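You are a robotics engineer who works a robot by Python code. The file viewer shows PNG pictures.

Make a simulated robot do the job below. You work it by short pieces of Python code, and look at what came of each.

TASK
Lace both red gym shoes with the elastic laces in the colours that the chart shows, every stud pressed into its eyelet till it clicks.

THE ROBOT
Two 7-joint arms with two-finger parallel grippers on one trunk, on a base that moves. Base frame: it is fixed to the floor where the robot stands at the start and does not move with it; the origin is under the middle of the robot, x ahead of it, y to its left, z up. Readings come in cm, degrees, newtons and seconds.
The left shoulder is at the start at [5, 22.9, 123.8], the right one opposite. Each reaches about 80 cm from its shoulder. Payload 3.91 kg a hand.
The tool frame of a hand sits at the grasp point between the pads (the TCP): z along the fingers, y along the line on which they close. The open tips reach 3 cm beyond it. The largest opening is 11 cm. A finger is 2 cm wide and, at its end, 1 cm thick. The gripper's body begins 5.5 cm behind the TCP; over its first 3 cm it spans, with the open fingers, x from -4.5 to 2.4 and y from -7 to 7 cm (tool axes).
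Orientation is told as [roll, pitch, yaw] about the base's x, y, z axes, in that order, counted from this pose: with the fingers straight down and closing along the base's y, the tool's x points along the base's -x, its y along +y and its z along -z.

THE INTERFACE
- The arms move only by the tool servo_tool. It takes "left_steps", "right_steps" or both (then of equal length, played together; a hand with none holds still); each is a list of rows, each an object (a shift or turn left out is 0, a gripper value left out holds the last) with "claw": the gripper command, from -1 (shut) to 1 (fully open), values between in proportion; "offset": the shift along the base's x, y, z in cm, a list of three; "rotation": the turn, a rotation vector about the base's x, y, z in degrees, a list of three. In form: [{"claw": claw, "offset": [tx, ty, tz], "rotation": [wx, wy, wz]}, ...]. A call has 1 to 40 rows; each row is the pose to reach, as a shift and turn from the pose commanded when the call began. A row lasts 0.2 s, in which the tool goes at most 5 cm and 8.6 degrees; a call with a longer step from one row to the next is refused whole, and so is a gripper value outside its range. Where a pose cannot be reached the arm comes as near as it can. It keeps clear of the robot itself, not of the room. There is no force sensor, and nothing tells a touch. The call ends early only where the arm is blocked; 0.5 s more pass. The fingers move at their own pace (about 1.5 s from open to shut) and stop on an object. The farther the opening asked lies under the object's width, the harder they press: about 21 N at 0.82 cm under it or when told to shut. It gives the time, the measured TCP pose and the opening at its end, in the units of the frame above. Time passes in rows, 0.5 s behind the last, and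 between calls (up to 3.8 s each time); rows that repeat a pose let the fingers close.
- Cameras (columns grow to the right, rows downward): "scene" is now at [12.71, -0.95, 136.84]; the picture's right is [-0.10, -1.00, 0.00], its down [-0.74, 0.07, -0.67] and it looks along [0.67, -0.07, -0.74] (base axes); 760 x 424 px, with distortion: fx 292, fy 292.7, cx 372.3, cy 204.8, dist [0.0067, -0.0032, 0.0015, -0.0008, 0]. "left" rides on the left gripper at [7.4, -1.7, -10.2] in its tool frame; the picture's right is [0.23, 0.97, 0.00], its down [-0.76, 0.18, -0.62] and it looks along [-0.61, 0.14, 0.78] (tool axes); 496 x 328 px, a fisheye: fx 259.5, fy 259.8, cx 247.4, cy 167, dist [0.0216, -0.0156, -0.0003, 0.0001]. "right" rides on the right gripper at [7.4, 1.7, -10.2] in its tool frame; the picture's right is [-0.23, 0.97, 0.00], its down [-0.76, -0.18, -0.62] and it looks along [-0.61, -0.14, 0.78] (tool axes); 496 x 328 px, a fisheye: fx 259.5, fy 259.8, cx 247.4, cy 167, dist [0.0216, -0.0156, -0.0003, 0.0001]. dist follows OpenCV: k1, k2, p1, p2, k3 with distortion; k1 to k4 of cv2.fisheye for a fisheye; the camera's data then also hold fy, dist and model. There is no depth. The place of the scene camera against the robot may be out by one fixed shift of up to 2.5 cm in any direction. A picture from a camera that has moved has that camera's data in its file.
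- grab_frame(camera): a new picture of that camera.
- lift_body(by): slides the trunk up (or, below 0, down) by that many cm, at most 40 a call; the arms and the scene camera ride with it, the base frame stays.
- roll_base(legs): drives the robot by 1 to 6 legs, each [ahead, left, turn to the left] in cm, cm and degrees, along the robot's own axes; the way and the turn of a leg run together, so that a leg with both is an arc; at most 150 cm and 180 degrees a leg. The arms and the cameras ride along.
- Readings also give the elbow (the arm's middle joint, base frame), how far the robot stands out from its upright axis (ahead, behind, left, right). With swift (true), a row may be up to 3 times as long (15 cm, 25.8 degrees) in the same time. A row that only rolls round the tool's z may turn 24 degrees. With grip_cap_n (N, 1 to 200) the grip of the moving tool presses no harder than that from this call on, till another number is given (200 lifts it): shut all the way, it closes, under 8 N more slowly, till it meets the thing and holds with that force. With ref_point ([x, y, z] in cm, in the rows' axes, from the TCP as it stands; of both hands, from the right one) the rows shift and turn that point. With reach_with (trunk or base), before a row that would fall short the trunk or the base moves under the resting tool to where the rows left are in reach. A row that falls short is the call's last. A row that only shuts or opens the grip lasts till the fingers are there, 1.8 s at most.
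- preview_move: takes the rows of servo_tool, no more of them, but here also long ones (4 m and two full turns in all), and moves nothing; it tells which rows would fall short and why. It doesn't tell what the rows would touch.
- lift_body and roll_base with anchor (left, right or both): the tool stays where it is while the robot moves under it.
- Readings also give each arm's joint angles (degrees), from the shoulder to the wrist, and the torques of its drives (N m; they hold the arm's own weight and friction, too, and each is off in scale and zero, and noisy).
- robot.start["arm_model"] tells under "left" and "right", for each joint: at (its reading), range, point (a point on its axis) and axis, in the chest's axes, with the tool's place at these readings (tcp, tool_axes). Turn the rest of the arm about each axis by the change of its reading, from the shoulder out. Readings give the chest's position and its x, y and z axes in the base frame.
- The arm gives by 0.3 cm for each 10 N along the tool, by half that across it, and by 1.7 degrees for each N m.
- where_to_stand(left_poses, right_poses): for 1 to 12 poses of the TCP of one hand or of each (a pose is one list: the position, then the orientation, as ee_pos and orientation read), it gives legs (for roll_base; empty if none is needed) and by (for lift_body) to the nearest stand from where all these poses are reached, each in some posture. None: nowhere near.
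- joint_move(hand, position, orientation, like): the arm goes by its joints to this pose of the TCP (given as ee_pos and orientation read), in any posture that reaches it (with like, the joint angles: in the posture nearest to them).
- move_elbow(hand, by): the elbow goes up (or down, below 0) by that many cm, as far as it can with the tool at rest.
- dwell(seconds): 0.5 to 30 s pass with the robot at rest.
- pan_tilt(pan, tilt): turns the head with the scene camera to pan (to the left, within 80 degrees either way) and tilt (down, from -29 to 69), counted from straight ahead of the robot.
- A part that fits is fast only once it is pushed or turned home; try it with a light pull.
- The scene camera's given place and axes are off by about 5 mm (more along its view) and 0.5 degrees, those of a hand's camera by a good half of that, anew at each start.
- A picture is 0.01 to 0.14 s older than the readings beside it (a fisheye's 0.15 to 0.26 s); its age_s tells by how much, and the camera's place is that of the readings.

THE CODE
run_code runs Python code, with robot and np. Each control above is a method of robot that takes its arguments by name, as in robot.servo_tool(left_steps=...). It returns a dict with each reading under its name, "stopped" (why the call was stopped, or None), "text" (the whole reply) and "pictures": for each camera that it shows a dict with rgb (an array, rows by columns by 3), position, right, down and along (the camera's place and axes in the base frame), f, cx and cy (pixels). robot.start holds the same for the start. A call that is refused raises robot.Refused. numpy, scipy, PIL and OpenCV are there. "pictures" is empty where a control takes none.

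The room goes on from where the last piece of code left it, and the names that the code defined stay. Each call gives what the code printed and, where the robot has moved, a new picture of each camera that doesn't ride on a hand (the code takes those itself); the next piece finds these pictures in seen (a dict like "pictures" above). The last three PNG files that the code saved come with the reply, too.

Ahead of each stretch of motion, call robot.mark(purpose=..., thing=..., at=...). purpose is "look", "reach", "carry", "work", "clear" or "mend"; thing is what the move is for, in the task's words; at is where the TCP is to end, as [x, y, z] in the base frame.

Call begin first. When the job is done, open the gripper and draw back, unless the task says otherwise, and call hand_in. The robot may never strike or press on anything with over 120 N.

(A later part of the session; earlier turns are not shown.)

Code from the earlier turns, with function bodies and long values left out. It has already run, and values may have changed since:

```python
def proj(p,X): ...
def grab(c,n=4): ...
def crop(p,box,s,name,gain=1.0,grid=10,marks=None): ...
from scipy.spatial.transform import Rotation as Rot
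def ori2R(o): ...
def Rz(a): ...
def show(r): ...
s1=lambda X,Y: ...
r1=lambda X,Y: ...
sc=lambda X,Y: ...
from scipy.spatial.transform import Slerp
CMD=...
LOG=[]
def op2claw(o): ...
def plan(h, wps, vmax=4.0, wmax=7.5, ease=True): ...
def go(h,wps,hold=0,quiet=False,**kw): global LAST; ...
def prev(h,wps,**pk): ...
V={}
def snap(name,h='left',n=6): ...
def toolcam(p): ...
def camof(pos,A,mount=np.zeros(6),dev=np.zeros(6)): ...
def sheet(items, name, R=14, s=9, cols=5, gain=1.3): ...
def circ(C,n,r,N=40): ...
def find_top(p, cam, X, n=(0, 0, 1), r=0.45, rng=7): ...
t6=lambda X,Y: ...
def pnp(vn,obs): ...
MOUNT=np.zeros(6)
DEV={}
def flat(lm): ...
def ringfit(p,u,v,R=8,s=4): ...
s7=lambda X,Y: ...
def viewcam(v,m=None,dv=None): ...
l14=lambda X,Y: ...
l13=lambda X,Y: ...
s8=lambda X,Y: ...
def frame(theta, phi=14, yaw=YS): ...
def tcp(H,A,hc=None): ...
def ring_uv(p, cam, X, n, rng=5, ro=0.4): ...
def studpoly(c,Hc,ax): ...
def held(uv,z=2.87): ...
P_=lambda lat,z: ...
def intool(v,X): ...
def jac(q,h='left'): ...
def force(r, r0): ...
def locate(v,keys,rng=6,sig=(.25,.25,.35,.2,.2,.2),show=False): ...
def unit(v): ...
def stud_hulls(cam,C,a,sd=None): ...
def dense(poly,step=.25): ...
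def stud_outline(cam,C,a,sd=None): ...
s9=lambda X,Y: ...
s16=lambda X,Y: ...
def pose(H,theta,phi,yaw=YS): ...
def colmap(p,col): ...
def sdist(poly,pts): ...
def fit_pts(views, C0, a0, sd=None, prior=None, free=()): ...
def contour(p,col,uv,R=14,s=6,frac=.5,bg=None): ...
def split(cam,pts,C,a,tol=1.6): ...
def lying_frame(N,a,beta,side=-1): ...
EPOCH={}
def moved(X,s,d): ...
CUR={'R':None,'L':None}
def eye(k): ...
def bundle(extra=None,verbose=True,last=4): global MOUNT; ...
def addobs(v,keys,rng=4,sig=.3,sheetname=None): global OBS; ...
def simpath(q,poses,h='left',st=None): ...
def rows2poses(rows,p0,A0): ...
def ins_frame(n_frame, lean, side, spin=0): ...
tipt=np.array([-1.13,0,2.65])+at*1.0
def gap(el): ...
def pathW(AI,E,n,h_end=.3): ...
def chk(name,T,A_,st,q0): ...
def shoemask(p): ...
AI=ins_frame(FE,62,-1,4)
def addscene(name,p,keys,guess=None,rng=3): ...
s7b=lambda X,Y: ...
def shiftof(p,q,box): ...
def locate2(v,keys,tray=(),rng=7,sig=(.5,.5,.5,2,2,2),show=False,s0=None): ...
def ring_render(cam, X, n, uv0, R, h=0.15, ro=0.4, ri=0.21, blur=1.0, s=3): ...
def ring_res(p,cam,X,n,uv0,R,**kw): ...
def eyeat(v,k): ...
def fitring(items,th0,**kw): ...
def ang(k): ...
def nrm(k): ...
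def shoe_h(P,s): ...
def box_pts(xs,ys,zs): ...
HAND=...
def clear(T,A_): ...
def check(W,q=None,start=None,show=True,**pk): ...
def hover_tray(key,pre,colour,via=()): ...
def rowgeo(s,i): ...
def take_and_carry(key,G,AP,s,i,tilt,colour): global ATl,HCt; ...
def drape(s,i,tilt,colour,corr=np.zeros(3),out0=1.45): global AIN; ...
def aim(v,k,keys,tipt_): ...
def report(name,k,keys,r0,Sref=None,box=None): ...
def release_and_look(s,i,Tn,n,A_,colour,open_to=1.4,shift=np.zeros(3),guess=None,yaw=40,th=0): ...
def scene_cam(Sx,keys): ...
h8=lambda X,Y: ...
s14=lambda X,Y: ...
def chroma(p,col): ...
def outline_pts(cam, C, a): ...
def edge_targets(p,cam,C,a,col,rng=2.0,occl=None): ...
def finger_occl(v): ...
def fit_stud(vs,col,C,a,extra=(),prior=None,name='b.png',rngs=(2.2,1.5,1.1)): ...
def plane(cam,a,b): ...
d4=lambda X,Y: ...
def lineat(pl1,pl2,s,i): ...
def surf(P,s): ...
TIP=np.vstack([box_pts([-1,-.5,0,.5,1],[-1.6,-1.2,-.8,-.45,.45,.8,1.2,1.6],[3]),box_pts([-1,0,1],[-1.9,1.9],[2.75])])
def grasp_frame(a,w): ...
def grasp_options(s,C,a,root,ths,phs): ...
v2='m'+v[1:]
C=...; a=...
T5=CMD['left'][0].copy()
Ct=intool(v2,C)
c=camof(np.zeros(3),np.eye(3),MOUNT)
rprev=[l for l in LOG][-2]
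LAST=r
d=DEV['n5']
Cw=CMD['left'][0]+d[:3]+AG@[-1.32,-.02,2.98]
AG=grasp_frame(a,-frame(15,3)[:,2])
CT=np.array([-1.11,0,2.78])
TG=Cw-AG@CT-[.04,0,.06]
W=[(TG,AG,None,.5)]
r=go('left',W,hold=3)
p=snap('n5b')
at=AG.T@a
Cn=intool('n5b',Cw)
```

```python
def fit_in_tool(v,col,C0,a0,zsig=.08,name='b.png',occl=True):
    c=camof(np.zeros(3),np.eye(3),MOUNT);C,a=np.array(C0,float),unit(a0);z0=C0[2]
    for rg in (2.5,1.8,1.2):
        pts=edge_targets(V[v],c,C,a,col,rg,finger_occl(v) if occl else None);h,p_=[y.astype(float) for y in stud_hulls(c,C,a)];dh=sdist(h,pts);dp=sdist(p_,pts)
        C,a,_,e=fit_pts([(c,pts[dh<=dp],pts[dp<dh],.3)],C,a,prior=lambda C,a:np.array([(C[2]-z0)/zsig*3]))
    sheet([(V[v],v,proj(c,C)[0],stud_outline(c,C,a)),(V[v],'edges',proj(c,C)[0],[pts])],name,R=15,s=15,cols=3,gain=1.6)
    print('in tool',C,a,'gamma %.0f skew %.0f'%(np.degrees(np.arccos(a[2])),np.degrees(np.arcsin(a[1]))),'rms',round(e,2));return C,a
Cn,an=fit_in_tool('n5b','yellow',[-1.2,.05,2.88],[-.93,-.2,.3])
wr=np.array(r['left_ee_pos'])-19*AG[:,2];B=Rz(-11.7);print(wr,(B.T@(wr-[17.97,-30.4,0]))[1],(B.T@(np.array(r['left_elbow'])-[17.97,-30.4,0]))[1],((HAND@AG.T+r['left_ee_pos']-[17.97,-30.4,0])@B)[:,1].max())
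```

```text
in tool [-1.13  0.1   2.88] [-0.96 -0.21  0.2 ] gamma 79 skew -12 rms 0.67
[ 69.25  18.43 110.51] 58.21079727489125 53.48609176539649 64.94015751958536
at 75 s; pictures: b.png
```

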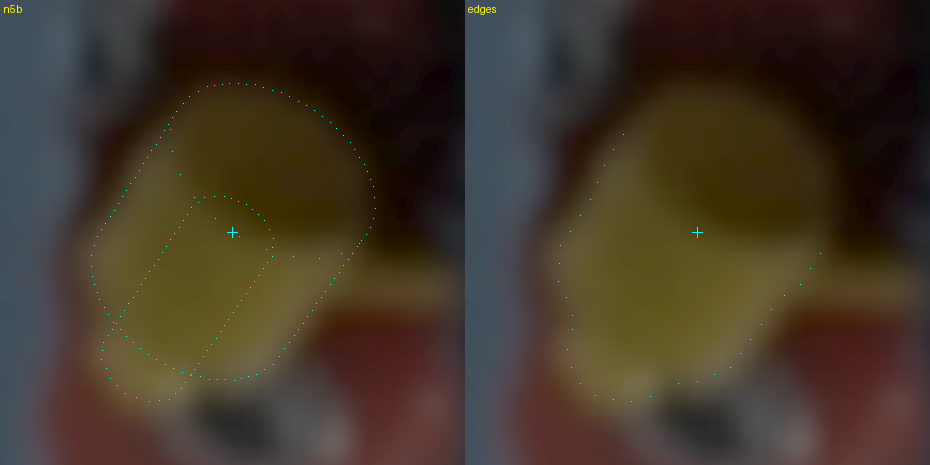

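```python
TG2=TG+AG@[0,0,.1]
robot.mark(purpose='reach',thing='yellow lace, loose stud',at=TG2.tolist())
go('left',[(TG2,AG,1.1),(TG2,AG,0)],hold=2)
p=snap('o5');EPOCH['o5']=dict(CUR);Sx=grab('scene',8)
sheet([(p,'shut',(246,148),stud_outline(c,[-1.13,0,2.8],unit([-.98,0,.2])))],'a.png',R=20,s=16,cols=1,gain=1.9);crop(Sx,(205,178,250,215),20,'c.png',1.5,grid=10)
```

```text
t 76.5 rows 4 stop None pos [67.44, 13.65, 92.13] err [-0.07  0.07  0.11] [-0.37 -0.18 -0.17] open 0.73 q [96.6, 82.2, -102.0, 77.0, -72.8, 88.6, -36.6] chest z 112.74
at 77 s; pictures: scene, a.png, c.png
```

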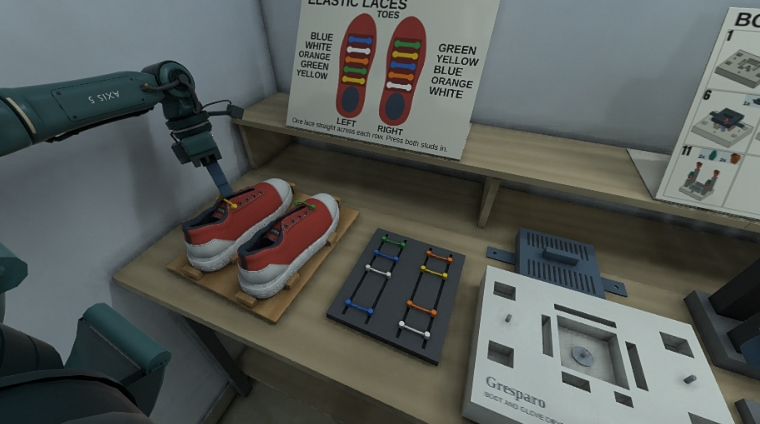

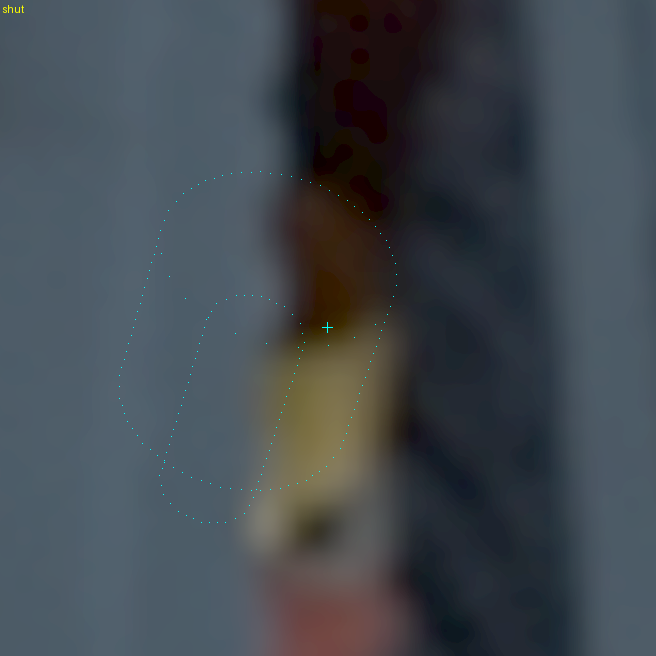

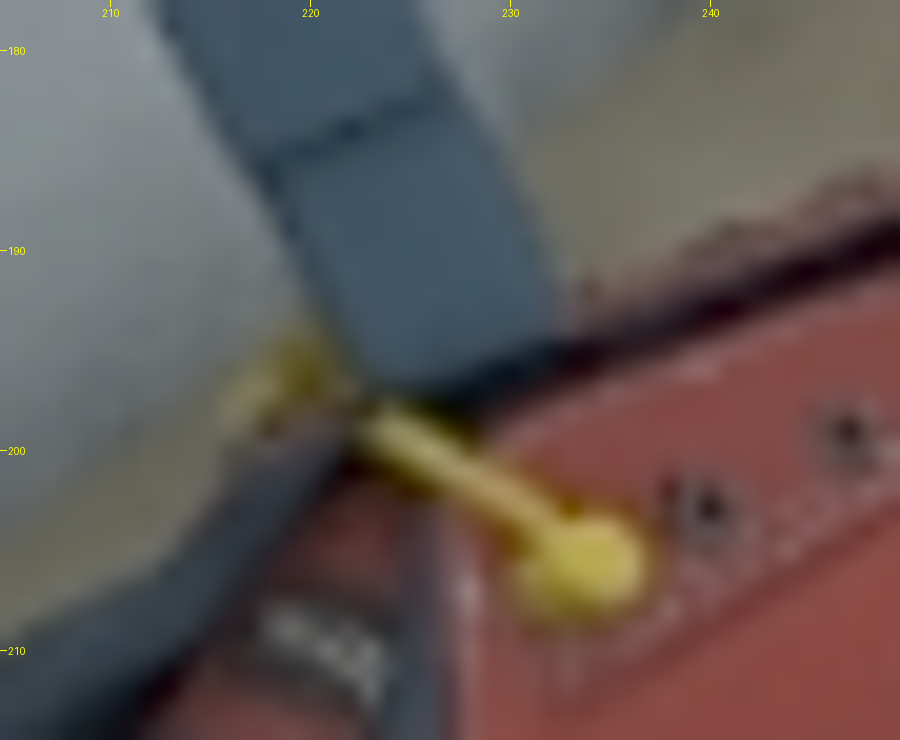

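```python
sph=np.array([unit(x) for x in box_pts([-1,0,1],[-1,0,1],[-1,0,1]) if np.any(x)])
HAND=np.vstack([box_pts([-2.4,0,2.4],np.linspace(-7,7,9),[-5.5,-8.5,-12]),box_pts([-4.5],[-3,-1.5,0,1.5,3],[-5.5,-8.5,-12]),box_pts([5.5,9.5],[-3.7,.3],[-9.5,-13.5]),sph*4.8+[0,0,-19],sph*4.5+[0,0,-14.5]])
def stand_up(s,i,CT,at,colour,lean=62,dth=7,spin=5,h_end=.4,lift=None,do=True):
    global AI,tipt
    med,out,sg,rid=rowgeo(s,i);th,ph=ang(out);E=eye(out);n=nrm(out)
    AI=ins_frame(frame(th-sg*dth,ph),lean,-1,sg*spin);tipt=CT+at*1.0
    T0,A0=CMD['left'][:2];tip0=T0+A0@tipt;sl=Slerp([0,1],Rot.from_matrix([A0,AI]))
    up=unit(-A0[:,2]+n);nst=int(np.ceil(np.degrees(Rot.from_matrix(AI@A0.T).magnitude())/7.5));W=[(T0+up*.35,A0,None)]
    for t in np.linspace(0,1,nst+1)[1:]:
        A_=sl(t).as_matrix();tp=(tip0+up*.35)*(1-t)+(E+n*h_end)*t+n*.15*np.sin(np.pi*t);W.append((tp-A_@tipt,A_,None))
    r1=eye(med)+nrm(med)*.47
    print('off axis %.0f'%np.degrees(np.arccos(-(AI@at)@n)),'head to head',[round(float(np.linalg.norm(w[0]+w[1]@CT-r1)),1) for w in W[::3]+W[-1:]],'tip gap',min(((TIP@w[1].T+w[0])[:,2]-surf(TIP@w[1].T+w[0],s)).min() for w in W).round(2))
    check(W,wmax=8.4)
    if not do: return
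    robot.mark(purpose='carry',thing=colour+' lace, second stud',at=W[-1][0].tolist())
    r=go('left',W,hold=2,wmax=8.4);print('elbow gap',gap(r['left_elbow']))
    v='i'+s+str(i);snap(v);EPOCH[v]=dict(CUR);return v
CT=np.array([-1.12,.03,2.8]);at=unit([-.97,.1,.2])
stand_up('L',5,CT,at,'yellow',do=False)
```

```text
off axis 16 head to head [4.4, 4.7, 5.1, 5.2, 5.2] tip gap 0.45
12 {'wall': 1.3, 'shoe': 2.0, 'shelf': 13.9, 'box': 9.0, 'elbow': 4.6, 'ikerr': 0.0} [ 100.  119. -116.  105.  -49.   25.  -17.]
at 77 s; pictures: none, as the robot has not moved
```

```python
v3=stand_up('L',5,CT,at,'yellow',spin=8,h_end=.25)
Sx=grab('scene',10);cam=viewcam(v3)
crop(V[v3],(0,0,496,328),3,'a.png',1.5,grid=20,marks=proj(cam,[eye(s_+'%d'%j) for j in range(1,6) for s_ in['LL','LR','RL','RR']]))
sheet([(V[v3],'held',(246,148),stud_outline(c,CT,at))],'b.png',R=20,s=16,cols=1,gain=1.9);crop(Sx,(200,178,250,215),20,'c.png',1.5,grid=10)
```

```text
off axis 15 head to head [4.4, 4.7, 5.0, 5.1, 5.1] tip gap 0.45
12 {'wall': 1.8, 'shoe': 1.8, 'shelf': 13.9, 'box': 9.0, 'elbow': 4.6, 'ikerr': 0.0} [  98.  118. -114.  107.  -56.   23.   -8.]
t 79.6 rows 14 stop None pos [64.28, 16.17, 92.02] err [0.03 0.   0.13] [-0.43 -0.27  0.09] open 0.73 q [102.6, 119.3, -116.7, 107.2, -60.5, 25.2, -5.4] chest z 112.87
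elbow gap 6.66976
at 80 s; pictures: scene, a.png, b.png, c.png
```

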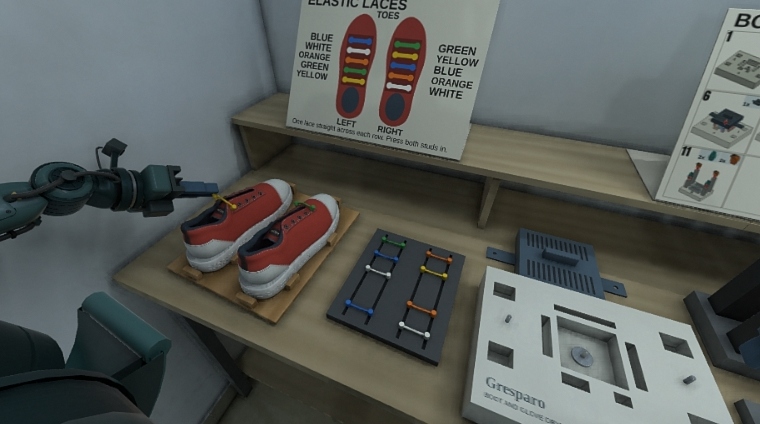

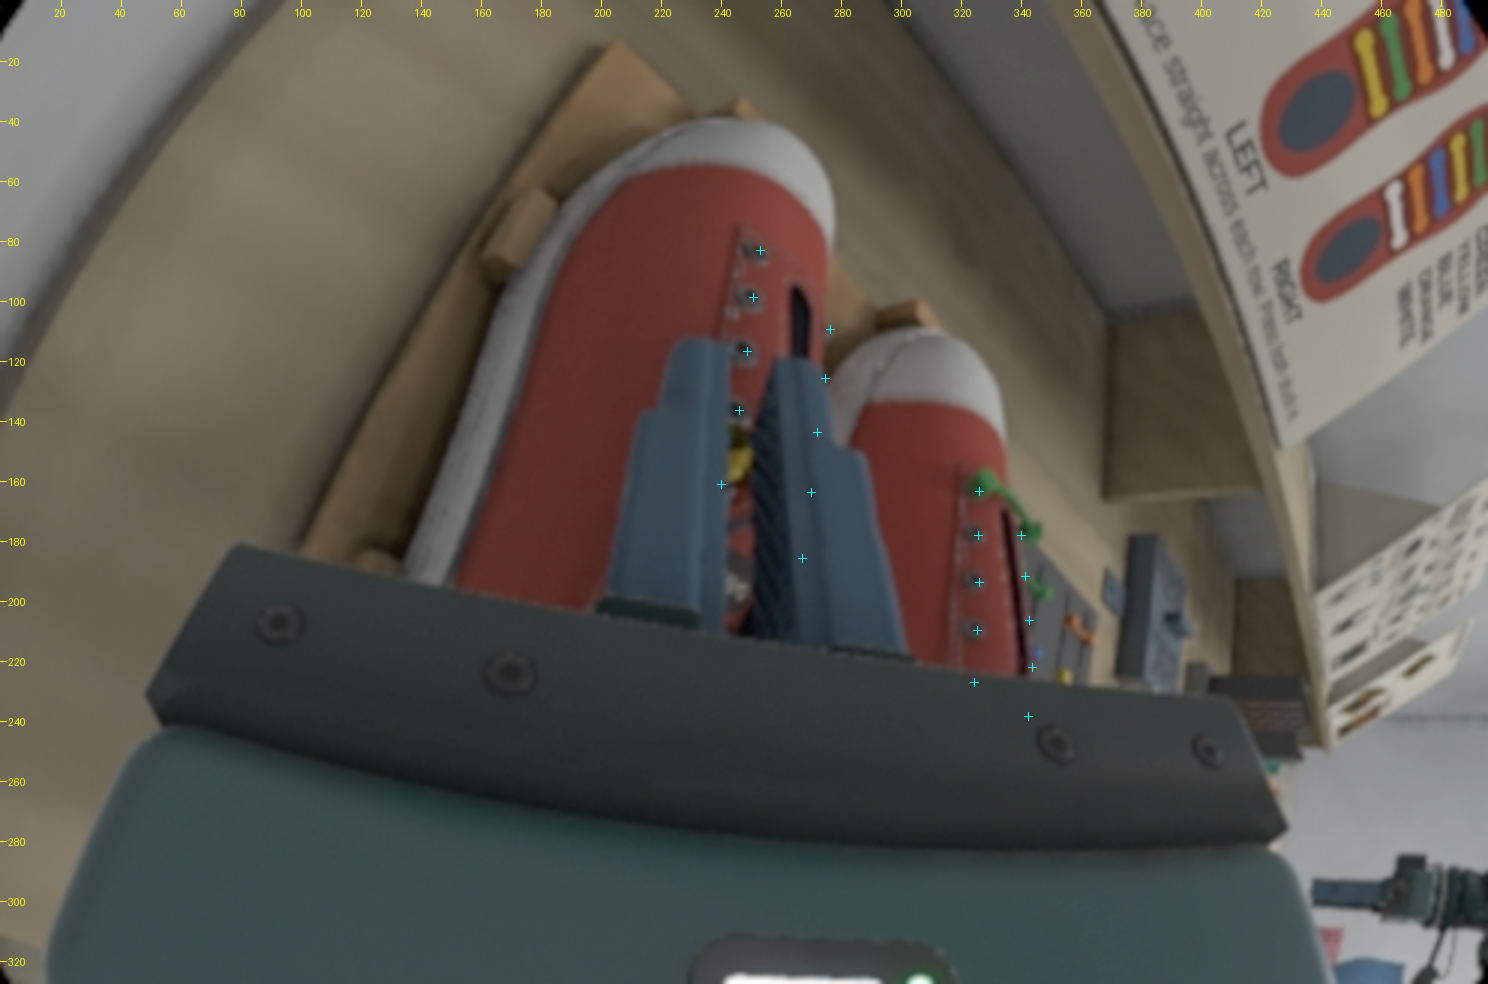

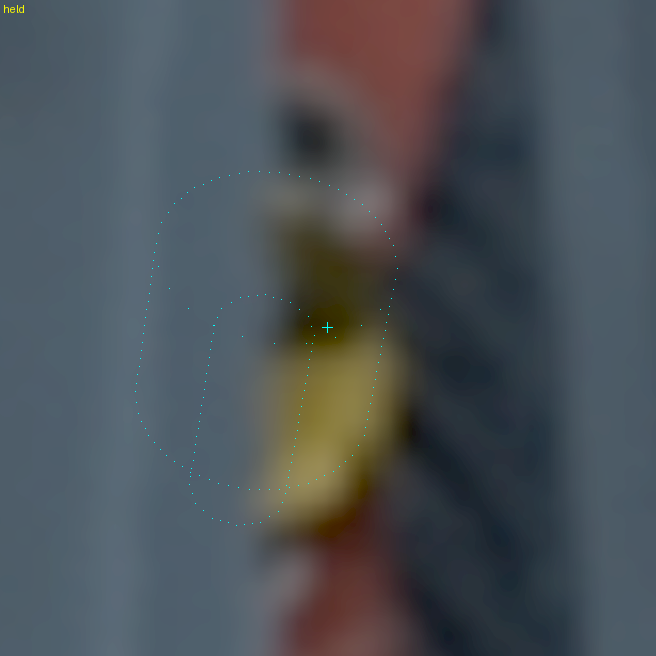

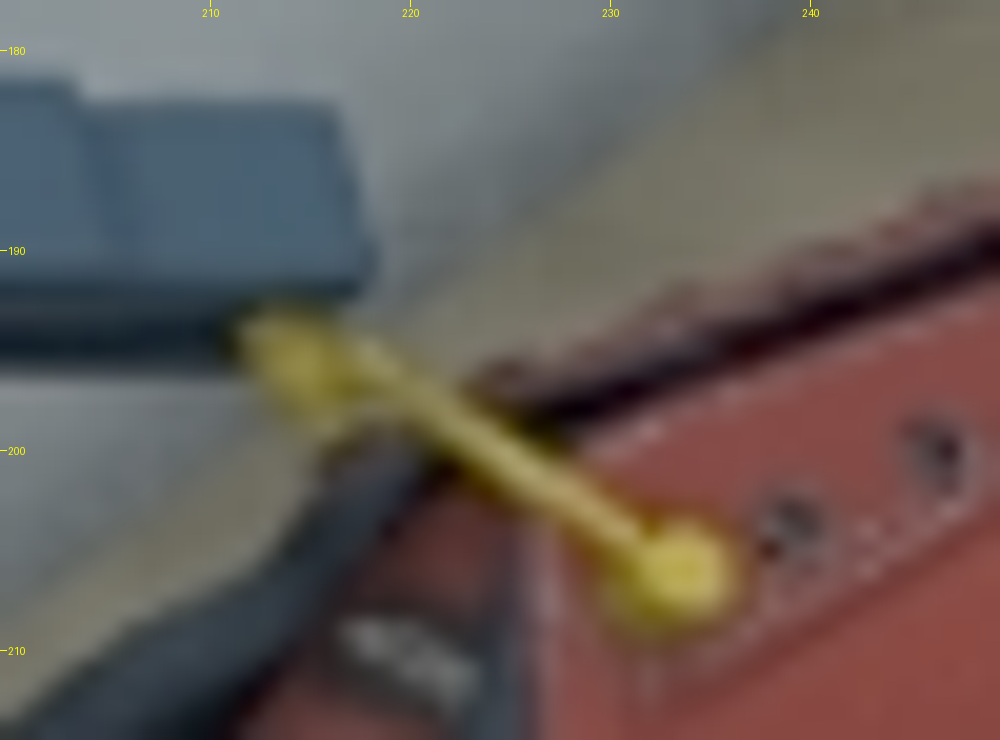

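```python
import inspect
snap('iL5b');EPOCH['iL5b']=dict(CUR)
Tc=aim('iL5b','LL5',['LL1','LL2','LL3'],tipt)
print(Tc-CMD['left'][0], AI.T@(Tc-CMD['left'][0]), 'n in tool',AI.T@nrm('LL5'))
cam=viewcam('iL5b');c=camof(np.zeros(3),np.eye(3),MOUNT)
mk=list(proj(cam,[eye('LL%d'%j) for j in range(1,6)]))+list(proj(c,[CT,tipt]))
print(np.round(mk,1))
crop(V['iL5b'],(190,70,310,170),8,'a.png',1.6,grid=10,marks=mk)
crop(V['iL5b'],(190,70,310,170),8,'b.png',1.6,grid=10)
Sx=grab('scene',8);crop(Sx,(195,170,275,230),12,'c.png',1.2,grid=10)
```

```text
iL5b [ 0.02  0.02  0.12 -0.   -0.03  0.05] res 2.2
LL5 eyelet in tool [-2.42  0.11  3.17] tip above 0.36 sideways [-0.   -0.06  0.01]
[-0.06 -0.19 -0.3 ] [-0.32 -0.02  0.17] n in tool [ 0.88 -0.12 -0.45]
[[252.1  83.7]
 [249.8  99.3]
 [247.5 117.4]
 [245.  136.9]
 [238.8 161.4]
 [242.1 148.2]
 [240.2 159.2]]
at 80 s; pictures: a.png, b.png, c.png
```

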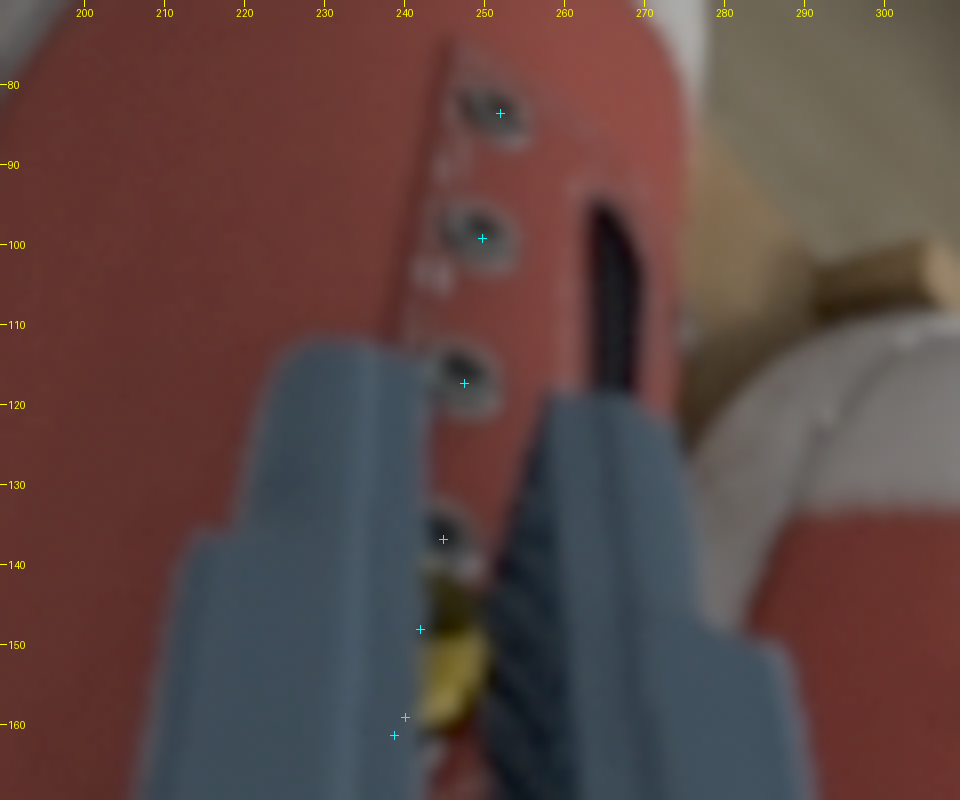

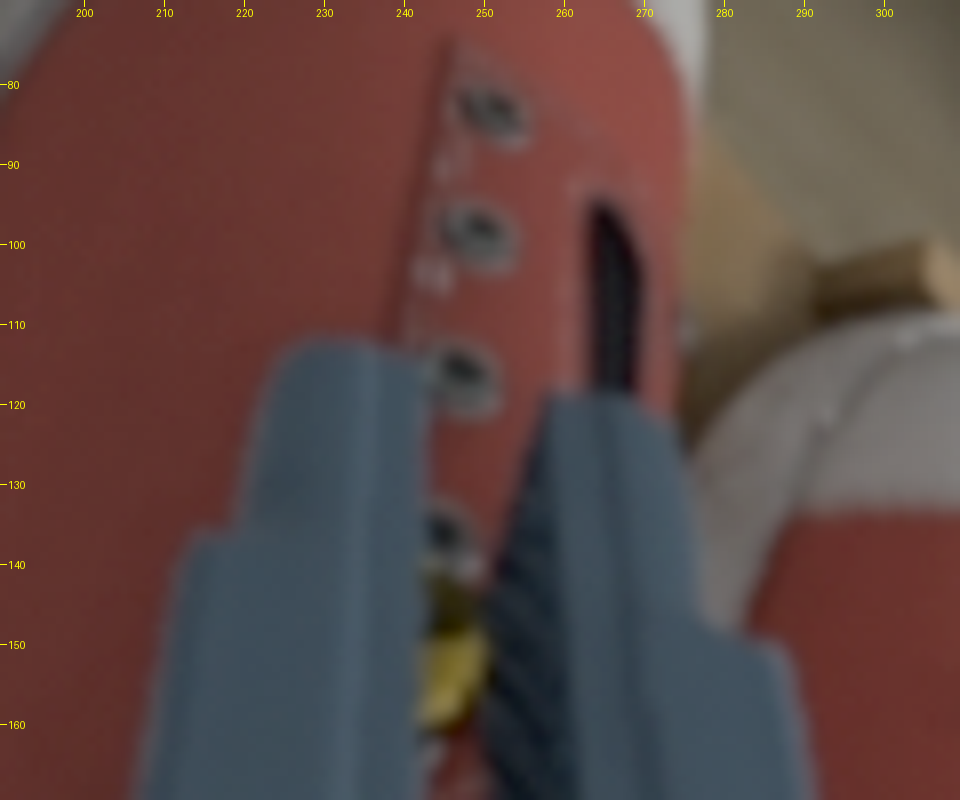

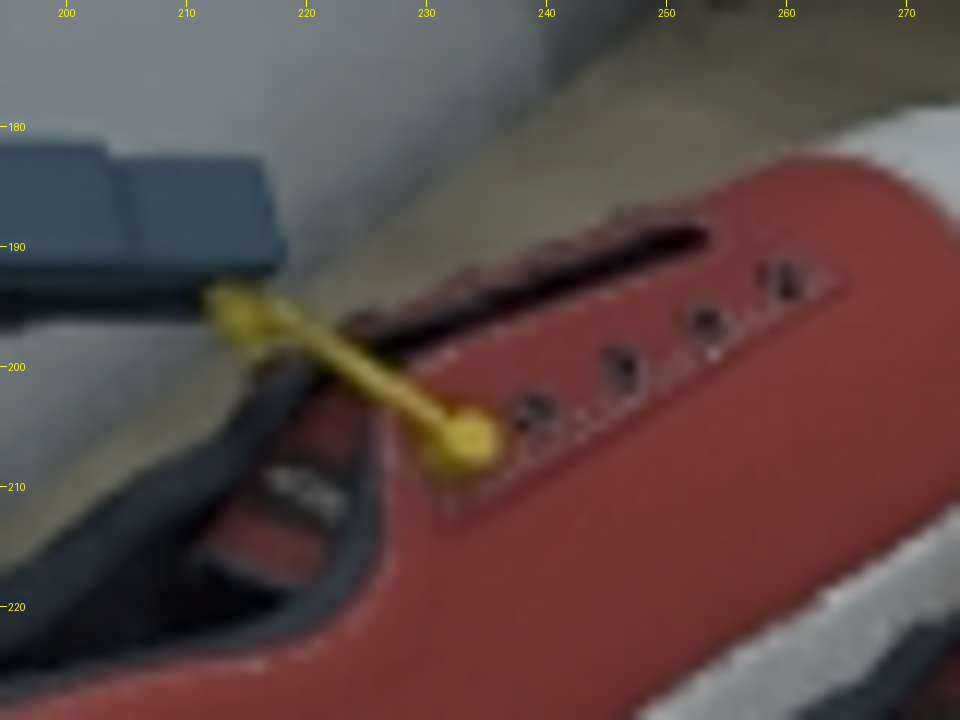

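```python
sc=scene_cam(Sx,['LR1','LR2','LR3','LR4'])
v='iL5b';T_,A_=V[v]['cmd'];d=DEV[v];A_d=Rot.from_rotvec(np.radians(d[3:])).as_matrix()@A_;T_d=T_+d[:3]
cam=viewcam(v)
items=[]
for C_,a_ in [(CT,at),(np.array([-1.2,.03,2.8]),unit([-.94,.28,.2])),(np.array([-1.22,.05,2.75]),unit([-.96,.2,.1]))]:
    Cw=T_d+A_d@C_;aw=A_d@a_
    items.append((V[v],'hand',proj(cam,Cw)[0]+[0,5],stud_outline(cam,Cw,aw)+[proj(cam,circ(eye('LL5'),nrm('LL5'),.37,30))]))
for C_,a_ in [(CT,at),(np.array([-1.2,.03,2.8]),unit([-.94,.28,.2])),(np.array([-1.22,.05,2.75]),unit([-.96,.2,.1]))]:
    Cw=T_d+A_d@C_;aw=A_d@a_
    items.append((Sx,'scene',proj(sc,Cw)[0],stud_outline(sc,Cw,aw)+[proj(sc,circ(eye('LL5'),nrm('LL5'),.37,30))]))
sheet(items,'a.png',R=18,s=12,cols=3,gain=1.6)
crop(Sx,(205,186,235,212),30,'b.png',1.5,grid=5)
crop(V[v],(228,132,262,172),24,'c.png',1.8,grid=5)
```

```text
scene shift [0.45 0.9 ] [0.12 0.89]
at 80 s; pictures: a.png, b.png, c.png
```

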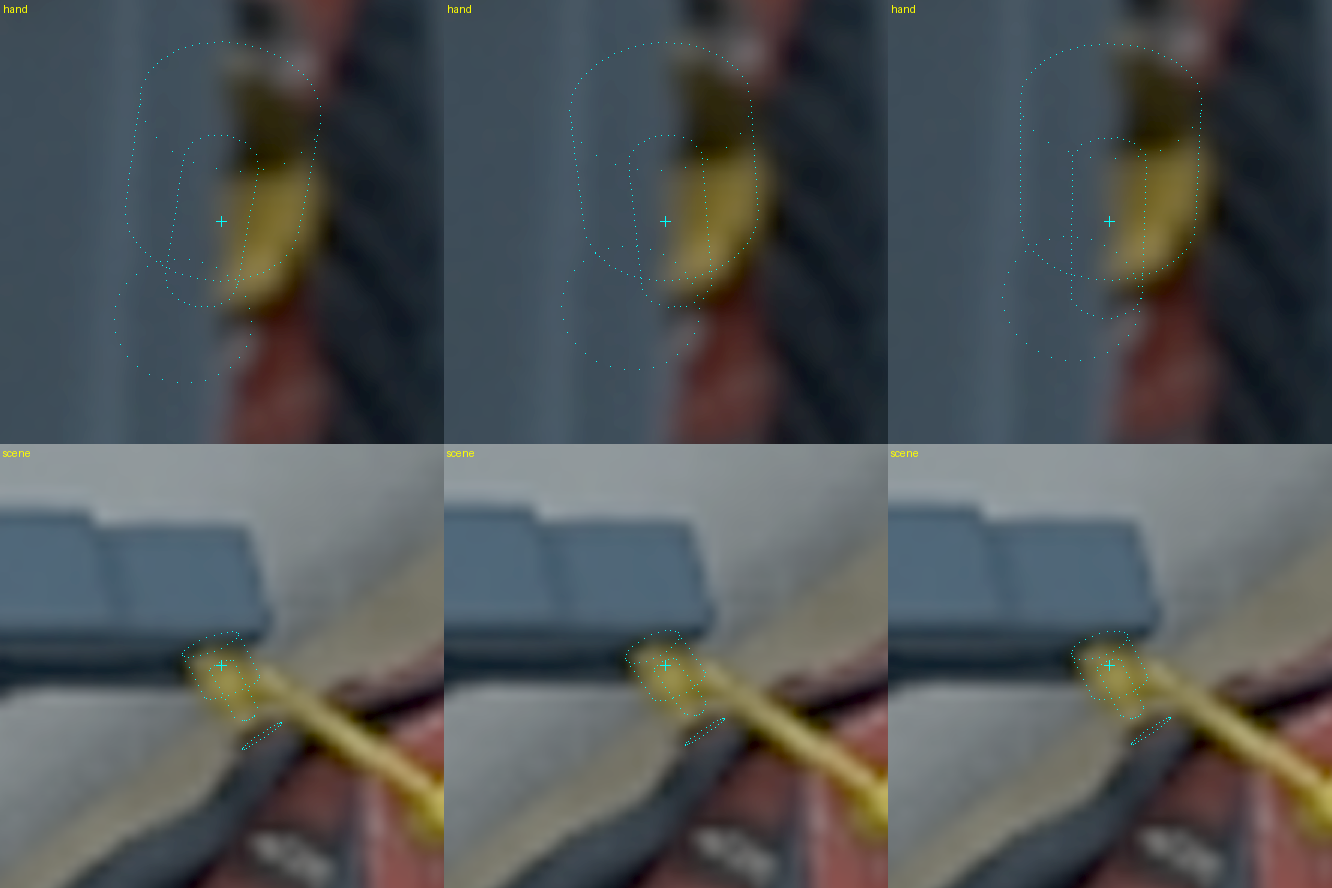

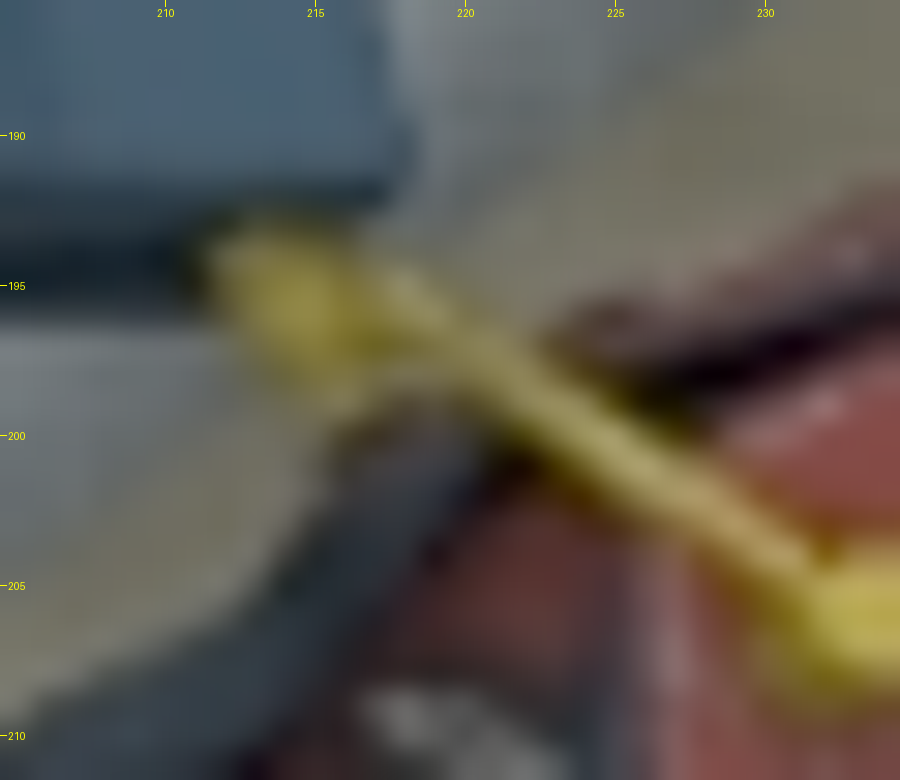

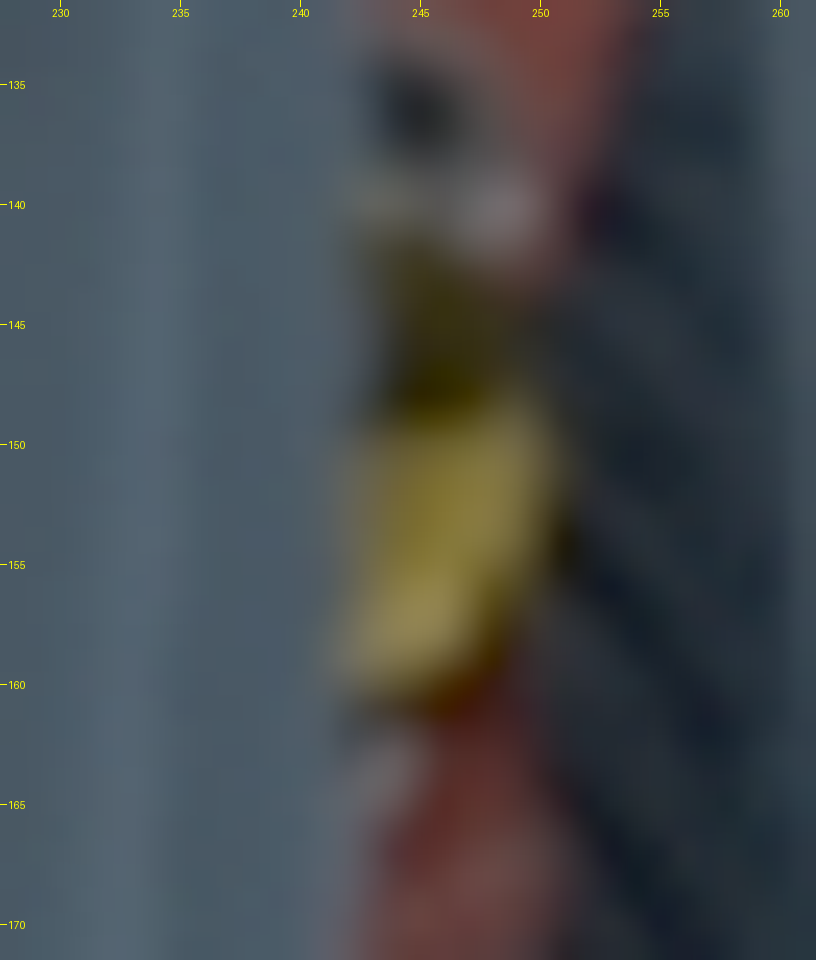

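```python
CT=np.array([-1.21,.06,2.8]);at=unit([-.94,.27,.2]);tipt=CT+at*1.0
Tc=aim('iL5b','LL5',['LL1','LL2','LL3'],tipt)
Ew=Tc+AI@tipt   # eyelet in command space
n=nrm('LL5')
for ro in (0,3,6,9):
    A2=AI@Rz(ro);T2=Ew-A2@tipt-n*.6
    P=TIP@A2.T+T2+DEV['iL5b'][:3]
    print(ro,np.degrees(np.arccos(-(A2@at)@n)).round(0),(P[:,2]-surf(P,'L')).min().round(2),((P-eye('LL5'))@n).min().round(2),clear(T2,A2))
print(TIP)
```

```text
iL5b [ 0.02  0.02  0.12 -0.   -0.03  0.05] res 2.2
LL5 eyelet in tool [-2.42  0.11  3.17] tip above 0.28 sideways [-0.01 -0.25  0.04]
0 17.0 0.62 0.26 {'wall': np.float64(2.606000452254982), 'shoe': np.float64(0.7023149262298745), 'shelf': np.float64(30.521975126161188), 'box': np.float64(9.0)}
3 16.0 0.6 0.2 {'wall': np.float64(2.997899842153604), 'shoe': np.float64(0.8014120516607193), 'shelf': np.float64(30.685047143997842), 'box': np.float64(9.0)}
6 15.0 0.57 0.13 {'wall': np.float64(3.4154977680115515), 'shoe': np.float64(0.9166082705116168), 'shelf': np.float64(30.733563276710832), 'box': np.float64(9.0)}
9 15.0 0.55 0.06 {'wall': np.float64(3.857649622940926), 'shoe': np.float64(0.9392634597308813), 'shelf': np.float64(30.68733854804195), 'box': np.float64(9.0)}
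[[-1.   -1.6   3.  ]
 [-0.5  -1.6   3.  ]
 [ 0.   -1.6   3.  ]
 [ 0.5  -1.6   3.  ]
 [ 1.   -1.6   3.  ]
 [-1.   -1.2   3.  ]
 [-0.5  -1.2   3.  ]
 [ 0.   -1.2   3.  ]
 [ 0.5  -1.2   3.  ]
 [ 1.   -1.2   3.  ]
 [-1.   -0.8   3.  ]
 [-0.5  -0.8   3.  ]
 [ 0.   -0.8   3.  ]
 [ 0.5  -0.8   3.  ]
 [ 1.   -0.8   3.  ]
 [-1.   -0.45  3.  ]
 [-0.5  -0.45  3.  ]
 [ 0.   -0.45  3.  ]
 [ 0.5  -0.45  3.  ]
 [ 1.   -0.45  3.  ]
 [-1.    0.45  3.  ]
 [-0.5   0.45  3.  ]
 [ 0.    0.45  3.  ]
 [ 0.5   0.45  3.  ]
 [ 1.    0.45  3.  ]
 [-1.    0.8   3.  ]
 [-0.5   0.8   3.  ]
 [ 0.    0.8   3.  ]
 [ 0.5   0.8   3.  ]
 [ 1.    0.8   3.  ]
 [-1.    1.2   3.  ]
 [-0.5   1.2   3.  ]
 [ 0.    1.2   3.  ]
 [ 0.5   1.2   3.  ]
 [ 1.    1.2   3.  ]
 [-1.    1.6   3.  ]
 [-0.5   1.6   3.  ]
 [ 0.    1.6   3.  ]
 [ 0.5   1.6   3.  ]
 [ 1.    1.6   3.  ]
 [-1.   -1.9   2.75]
 [ 0.   -1.9   2.75]
 [ 1.   -1.9   2.75]
 [-1.    1.9   2.75]
 [ 0.    1.9   2.75]
 [ 1.    1.9   2.75]]
at 80 s; pictures: none, as the robot has not moved
```

```python
AI=AI@Rz(3);Tc=Ew-AI@tipt;n=nrm('LL5');r0=LAST
hh=unit(-AI[:,2]-n*(-AI[:,2]@n))
robot.mark(purpose='work',thing='yellow lace, second stud',at=(Tc-n*1.1).tolist())
r=go('left',[(Tc+n*.2,AI,None),(Tc-n*.15,AI,None),(Tc-n*.6+hh*.08,AI,None),(Tc-n*1.0+hh*.18,AI,None)],hold=2)
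Et=report('pL5a','LL5',['LL1','LL2','LL3'],r0)
Sx=grab('scene',6);crop(Sx,(205,186,245,216),22,'b.png',1.5,grid=5)
cam=viewcam('pL5a');crop(V['pL5a'],(200,70,300,175),8,'a.png',1.6,grid=10,marks=proj(cam,[eye('LL%d'%j) for j in range(1,6)]))
```

```text
t 80.9 rows 6 stop None pos [64.06, 15.9, 91.71] err [0.18 0.48 0.82] [-0.26 -1.41  0.87] open 0.73 q [103.8, 120.2, -118.4, 108.4, -62.0, 23.4, -7.7] chest z 112.69
pL5a F axial 11.8 F [ -2.58  -5.53 -10.51] open 0.73 eyelet in tool [-2.14  0.19  3.39] read err [0.18 0.48 0.82] dev [ 0.04  0.68  1.08 -0.02 -0.2   0.03]
at 81 s; pictures: scene, b.png, a.png
```

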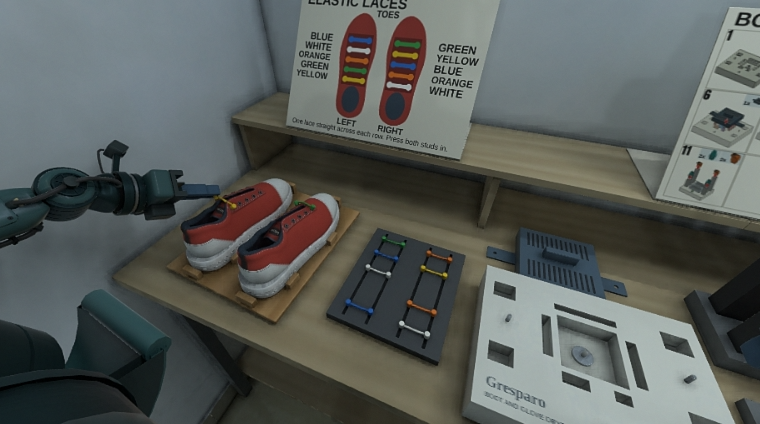

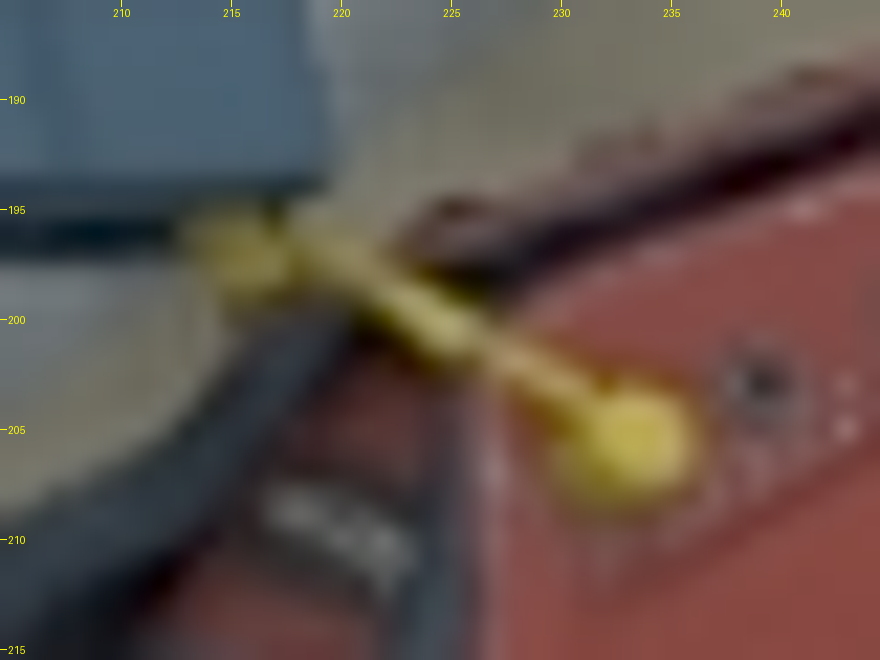

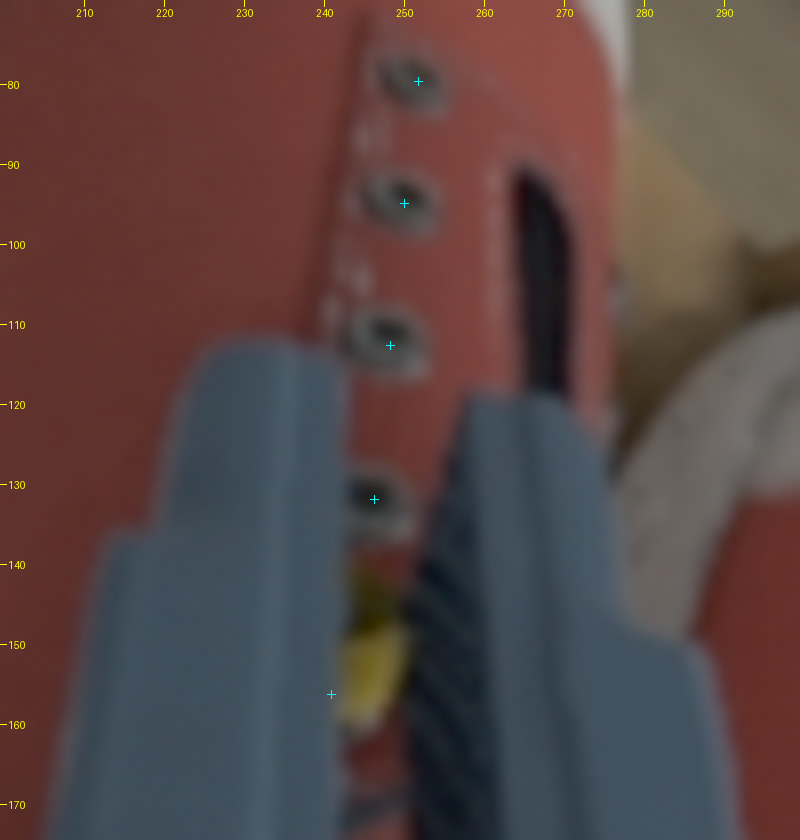

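```python
def tipw(r,t): return np.array(r['left_ee_pos'])+ori2R(r['left_orientation'])@t
print(r0['left_ee_pos'],tipw(r0,tipt),tipw(r,tipt),(tipw(r,tipt)-tipw(r0,tipt))@n, eye('LL5'),n, (tipw(r,tipt)-eye('LL5'))@n)
sc=scene_cam(Sx,['LR1','LR2','LR3','LR4'])
Cw=tipw(r,CT);aw=ori2R(r['left_orientation'])@at
E=eye('LL5')
items=[(Sx,'by reading',proj(sc,Cw)[0],stud_outline(sc,Cw,aw)+[proj(sc,circ(E,n,.37,30))]),(Sx,'seated',proj(sc,Cw)[0],stud_outline(sc,E+n*.47,-n)),(Sx,'raw',proj(sc,Cw)[0],[])]
v='pL5a';cam=viewcam(v);cc=camof(np.zeros(3),np.eye(3),MOUNT)
items+=[(V[v],'hand',proj(cc,CT)[0]+[0,5],stud_outline(cc,CT,at)+[proj(cam,circ(E,n,.37,30))]),(V[v],'hand seated',proj(cc,CT)[0]+[0,5],stud_outline(cam,E+n*.47,-n)),(V[v],'raw',proj(cc,CT)[0]+[0,5],[])]
sheet(items,'a.png',R=18,s=12,cols=3,gain=1.6)
crop(V[v],(150,40,400,240),4,'b.png',1.4,grid=20,marks=proj(cam,[eye(k) for k in ['LL1','LL2','LL3','LL4','RL1','RL2','RL3','RL4','RL5']]))
```

```text
[64.28, 16.17, 92.02] [65.4  13.93 89.29] [65.25 13.77 88.92] -0.39993584819723677 [65.33 13.97 88.87] [0.17 0.66 0.73] -0.11356167525251262
scene shift [0.05 1.65] [0.22 0.76]
at 81 s; pictures: a.png, b.png
```

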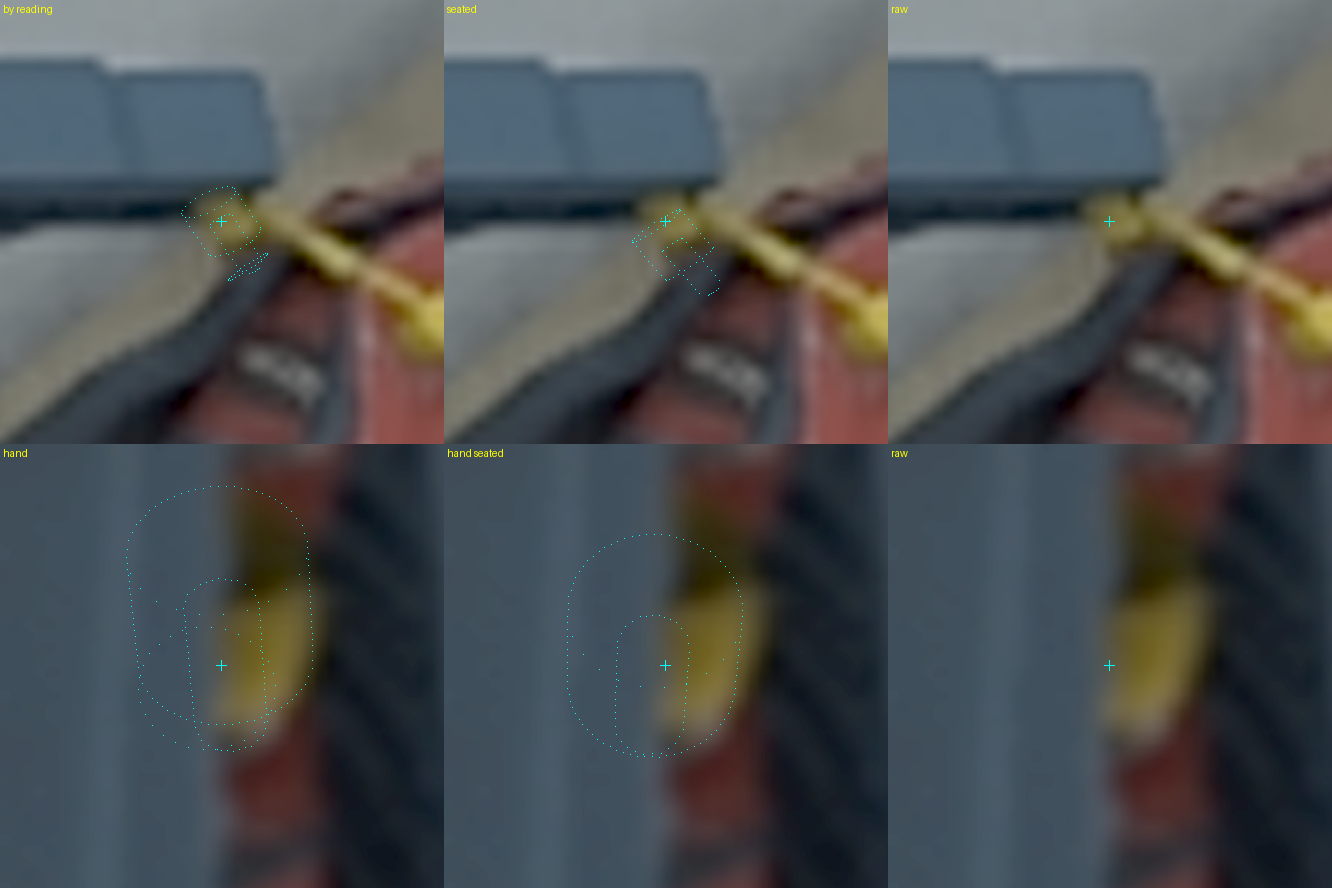

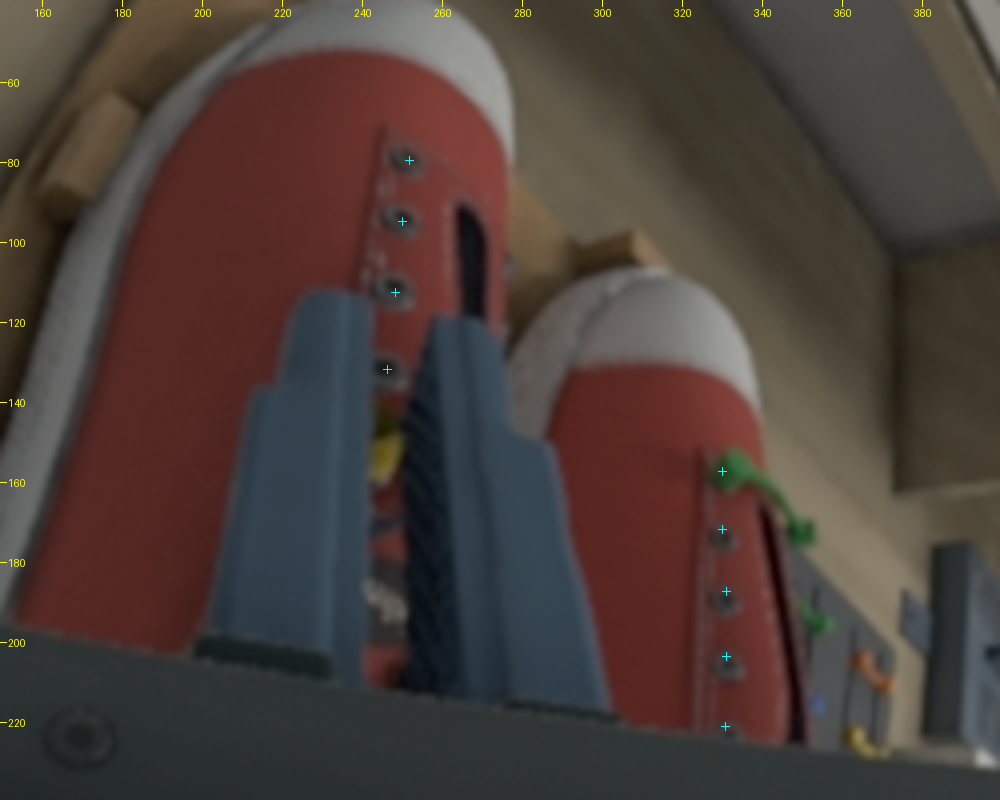

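```python
r1=r
r=go('left',[(Tc-n*1.5+hh*.3,AI,None,.1)],hold=2)
Et=report('pL5b','LL5',['LL1','LL2','LL3'],r0)
print((tipw(r,tipt)-tipw(r0,tipt))@n)
Sx2=grab('scene',6);crop(Sx2,(205,186,245,216),22,'b.png',1.5,grid=5)
cam=viewcam('pL5b');crop(V['pL5b'],(200,70,300,175),8,'a.png',1.6,grid=10,marks=proj(cam,[eye('LL%d'%j) for j in range(1,6)]))
```

```text
t 81.8 rows 4 stop None pos [63.83, 15.72, 91.49] err [0.15 0.63 0.94] [-0.25 -1.65  0.94] open 0.74 q [103.4, 120.5, -118.6, 109.1, -62.4, 22.4, -7.5] chest z 112.69
pL5b F axial 16.4 F [ -0.5   -9.5  -13.78] open 0.74 eyelet in tool [-1.9   0.19  3.57] read err [0.15 0.63 0.94] dev [-0.05  0.96  1.35  0.01 -0.14  0.09]
-0.7115365143270921
at 82 s; pictures: scene, b.png, a.png
```

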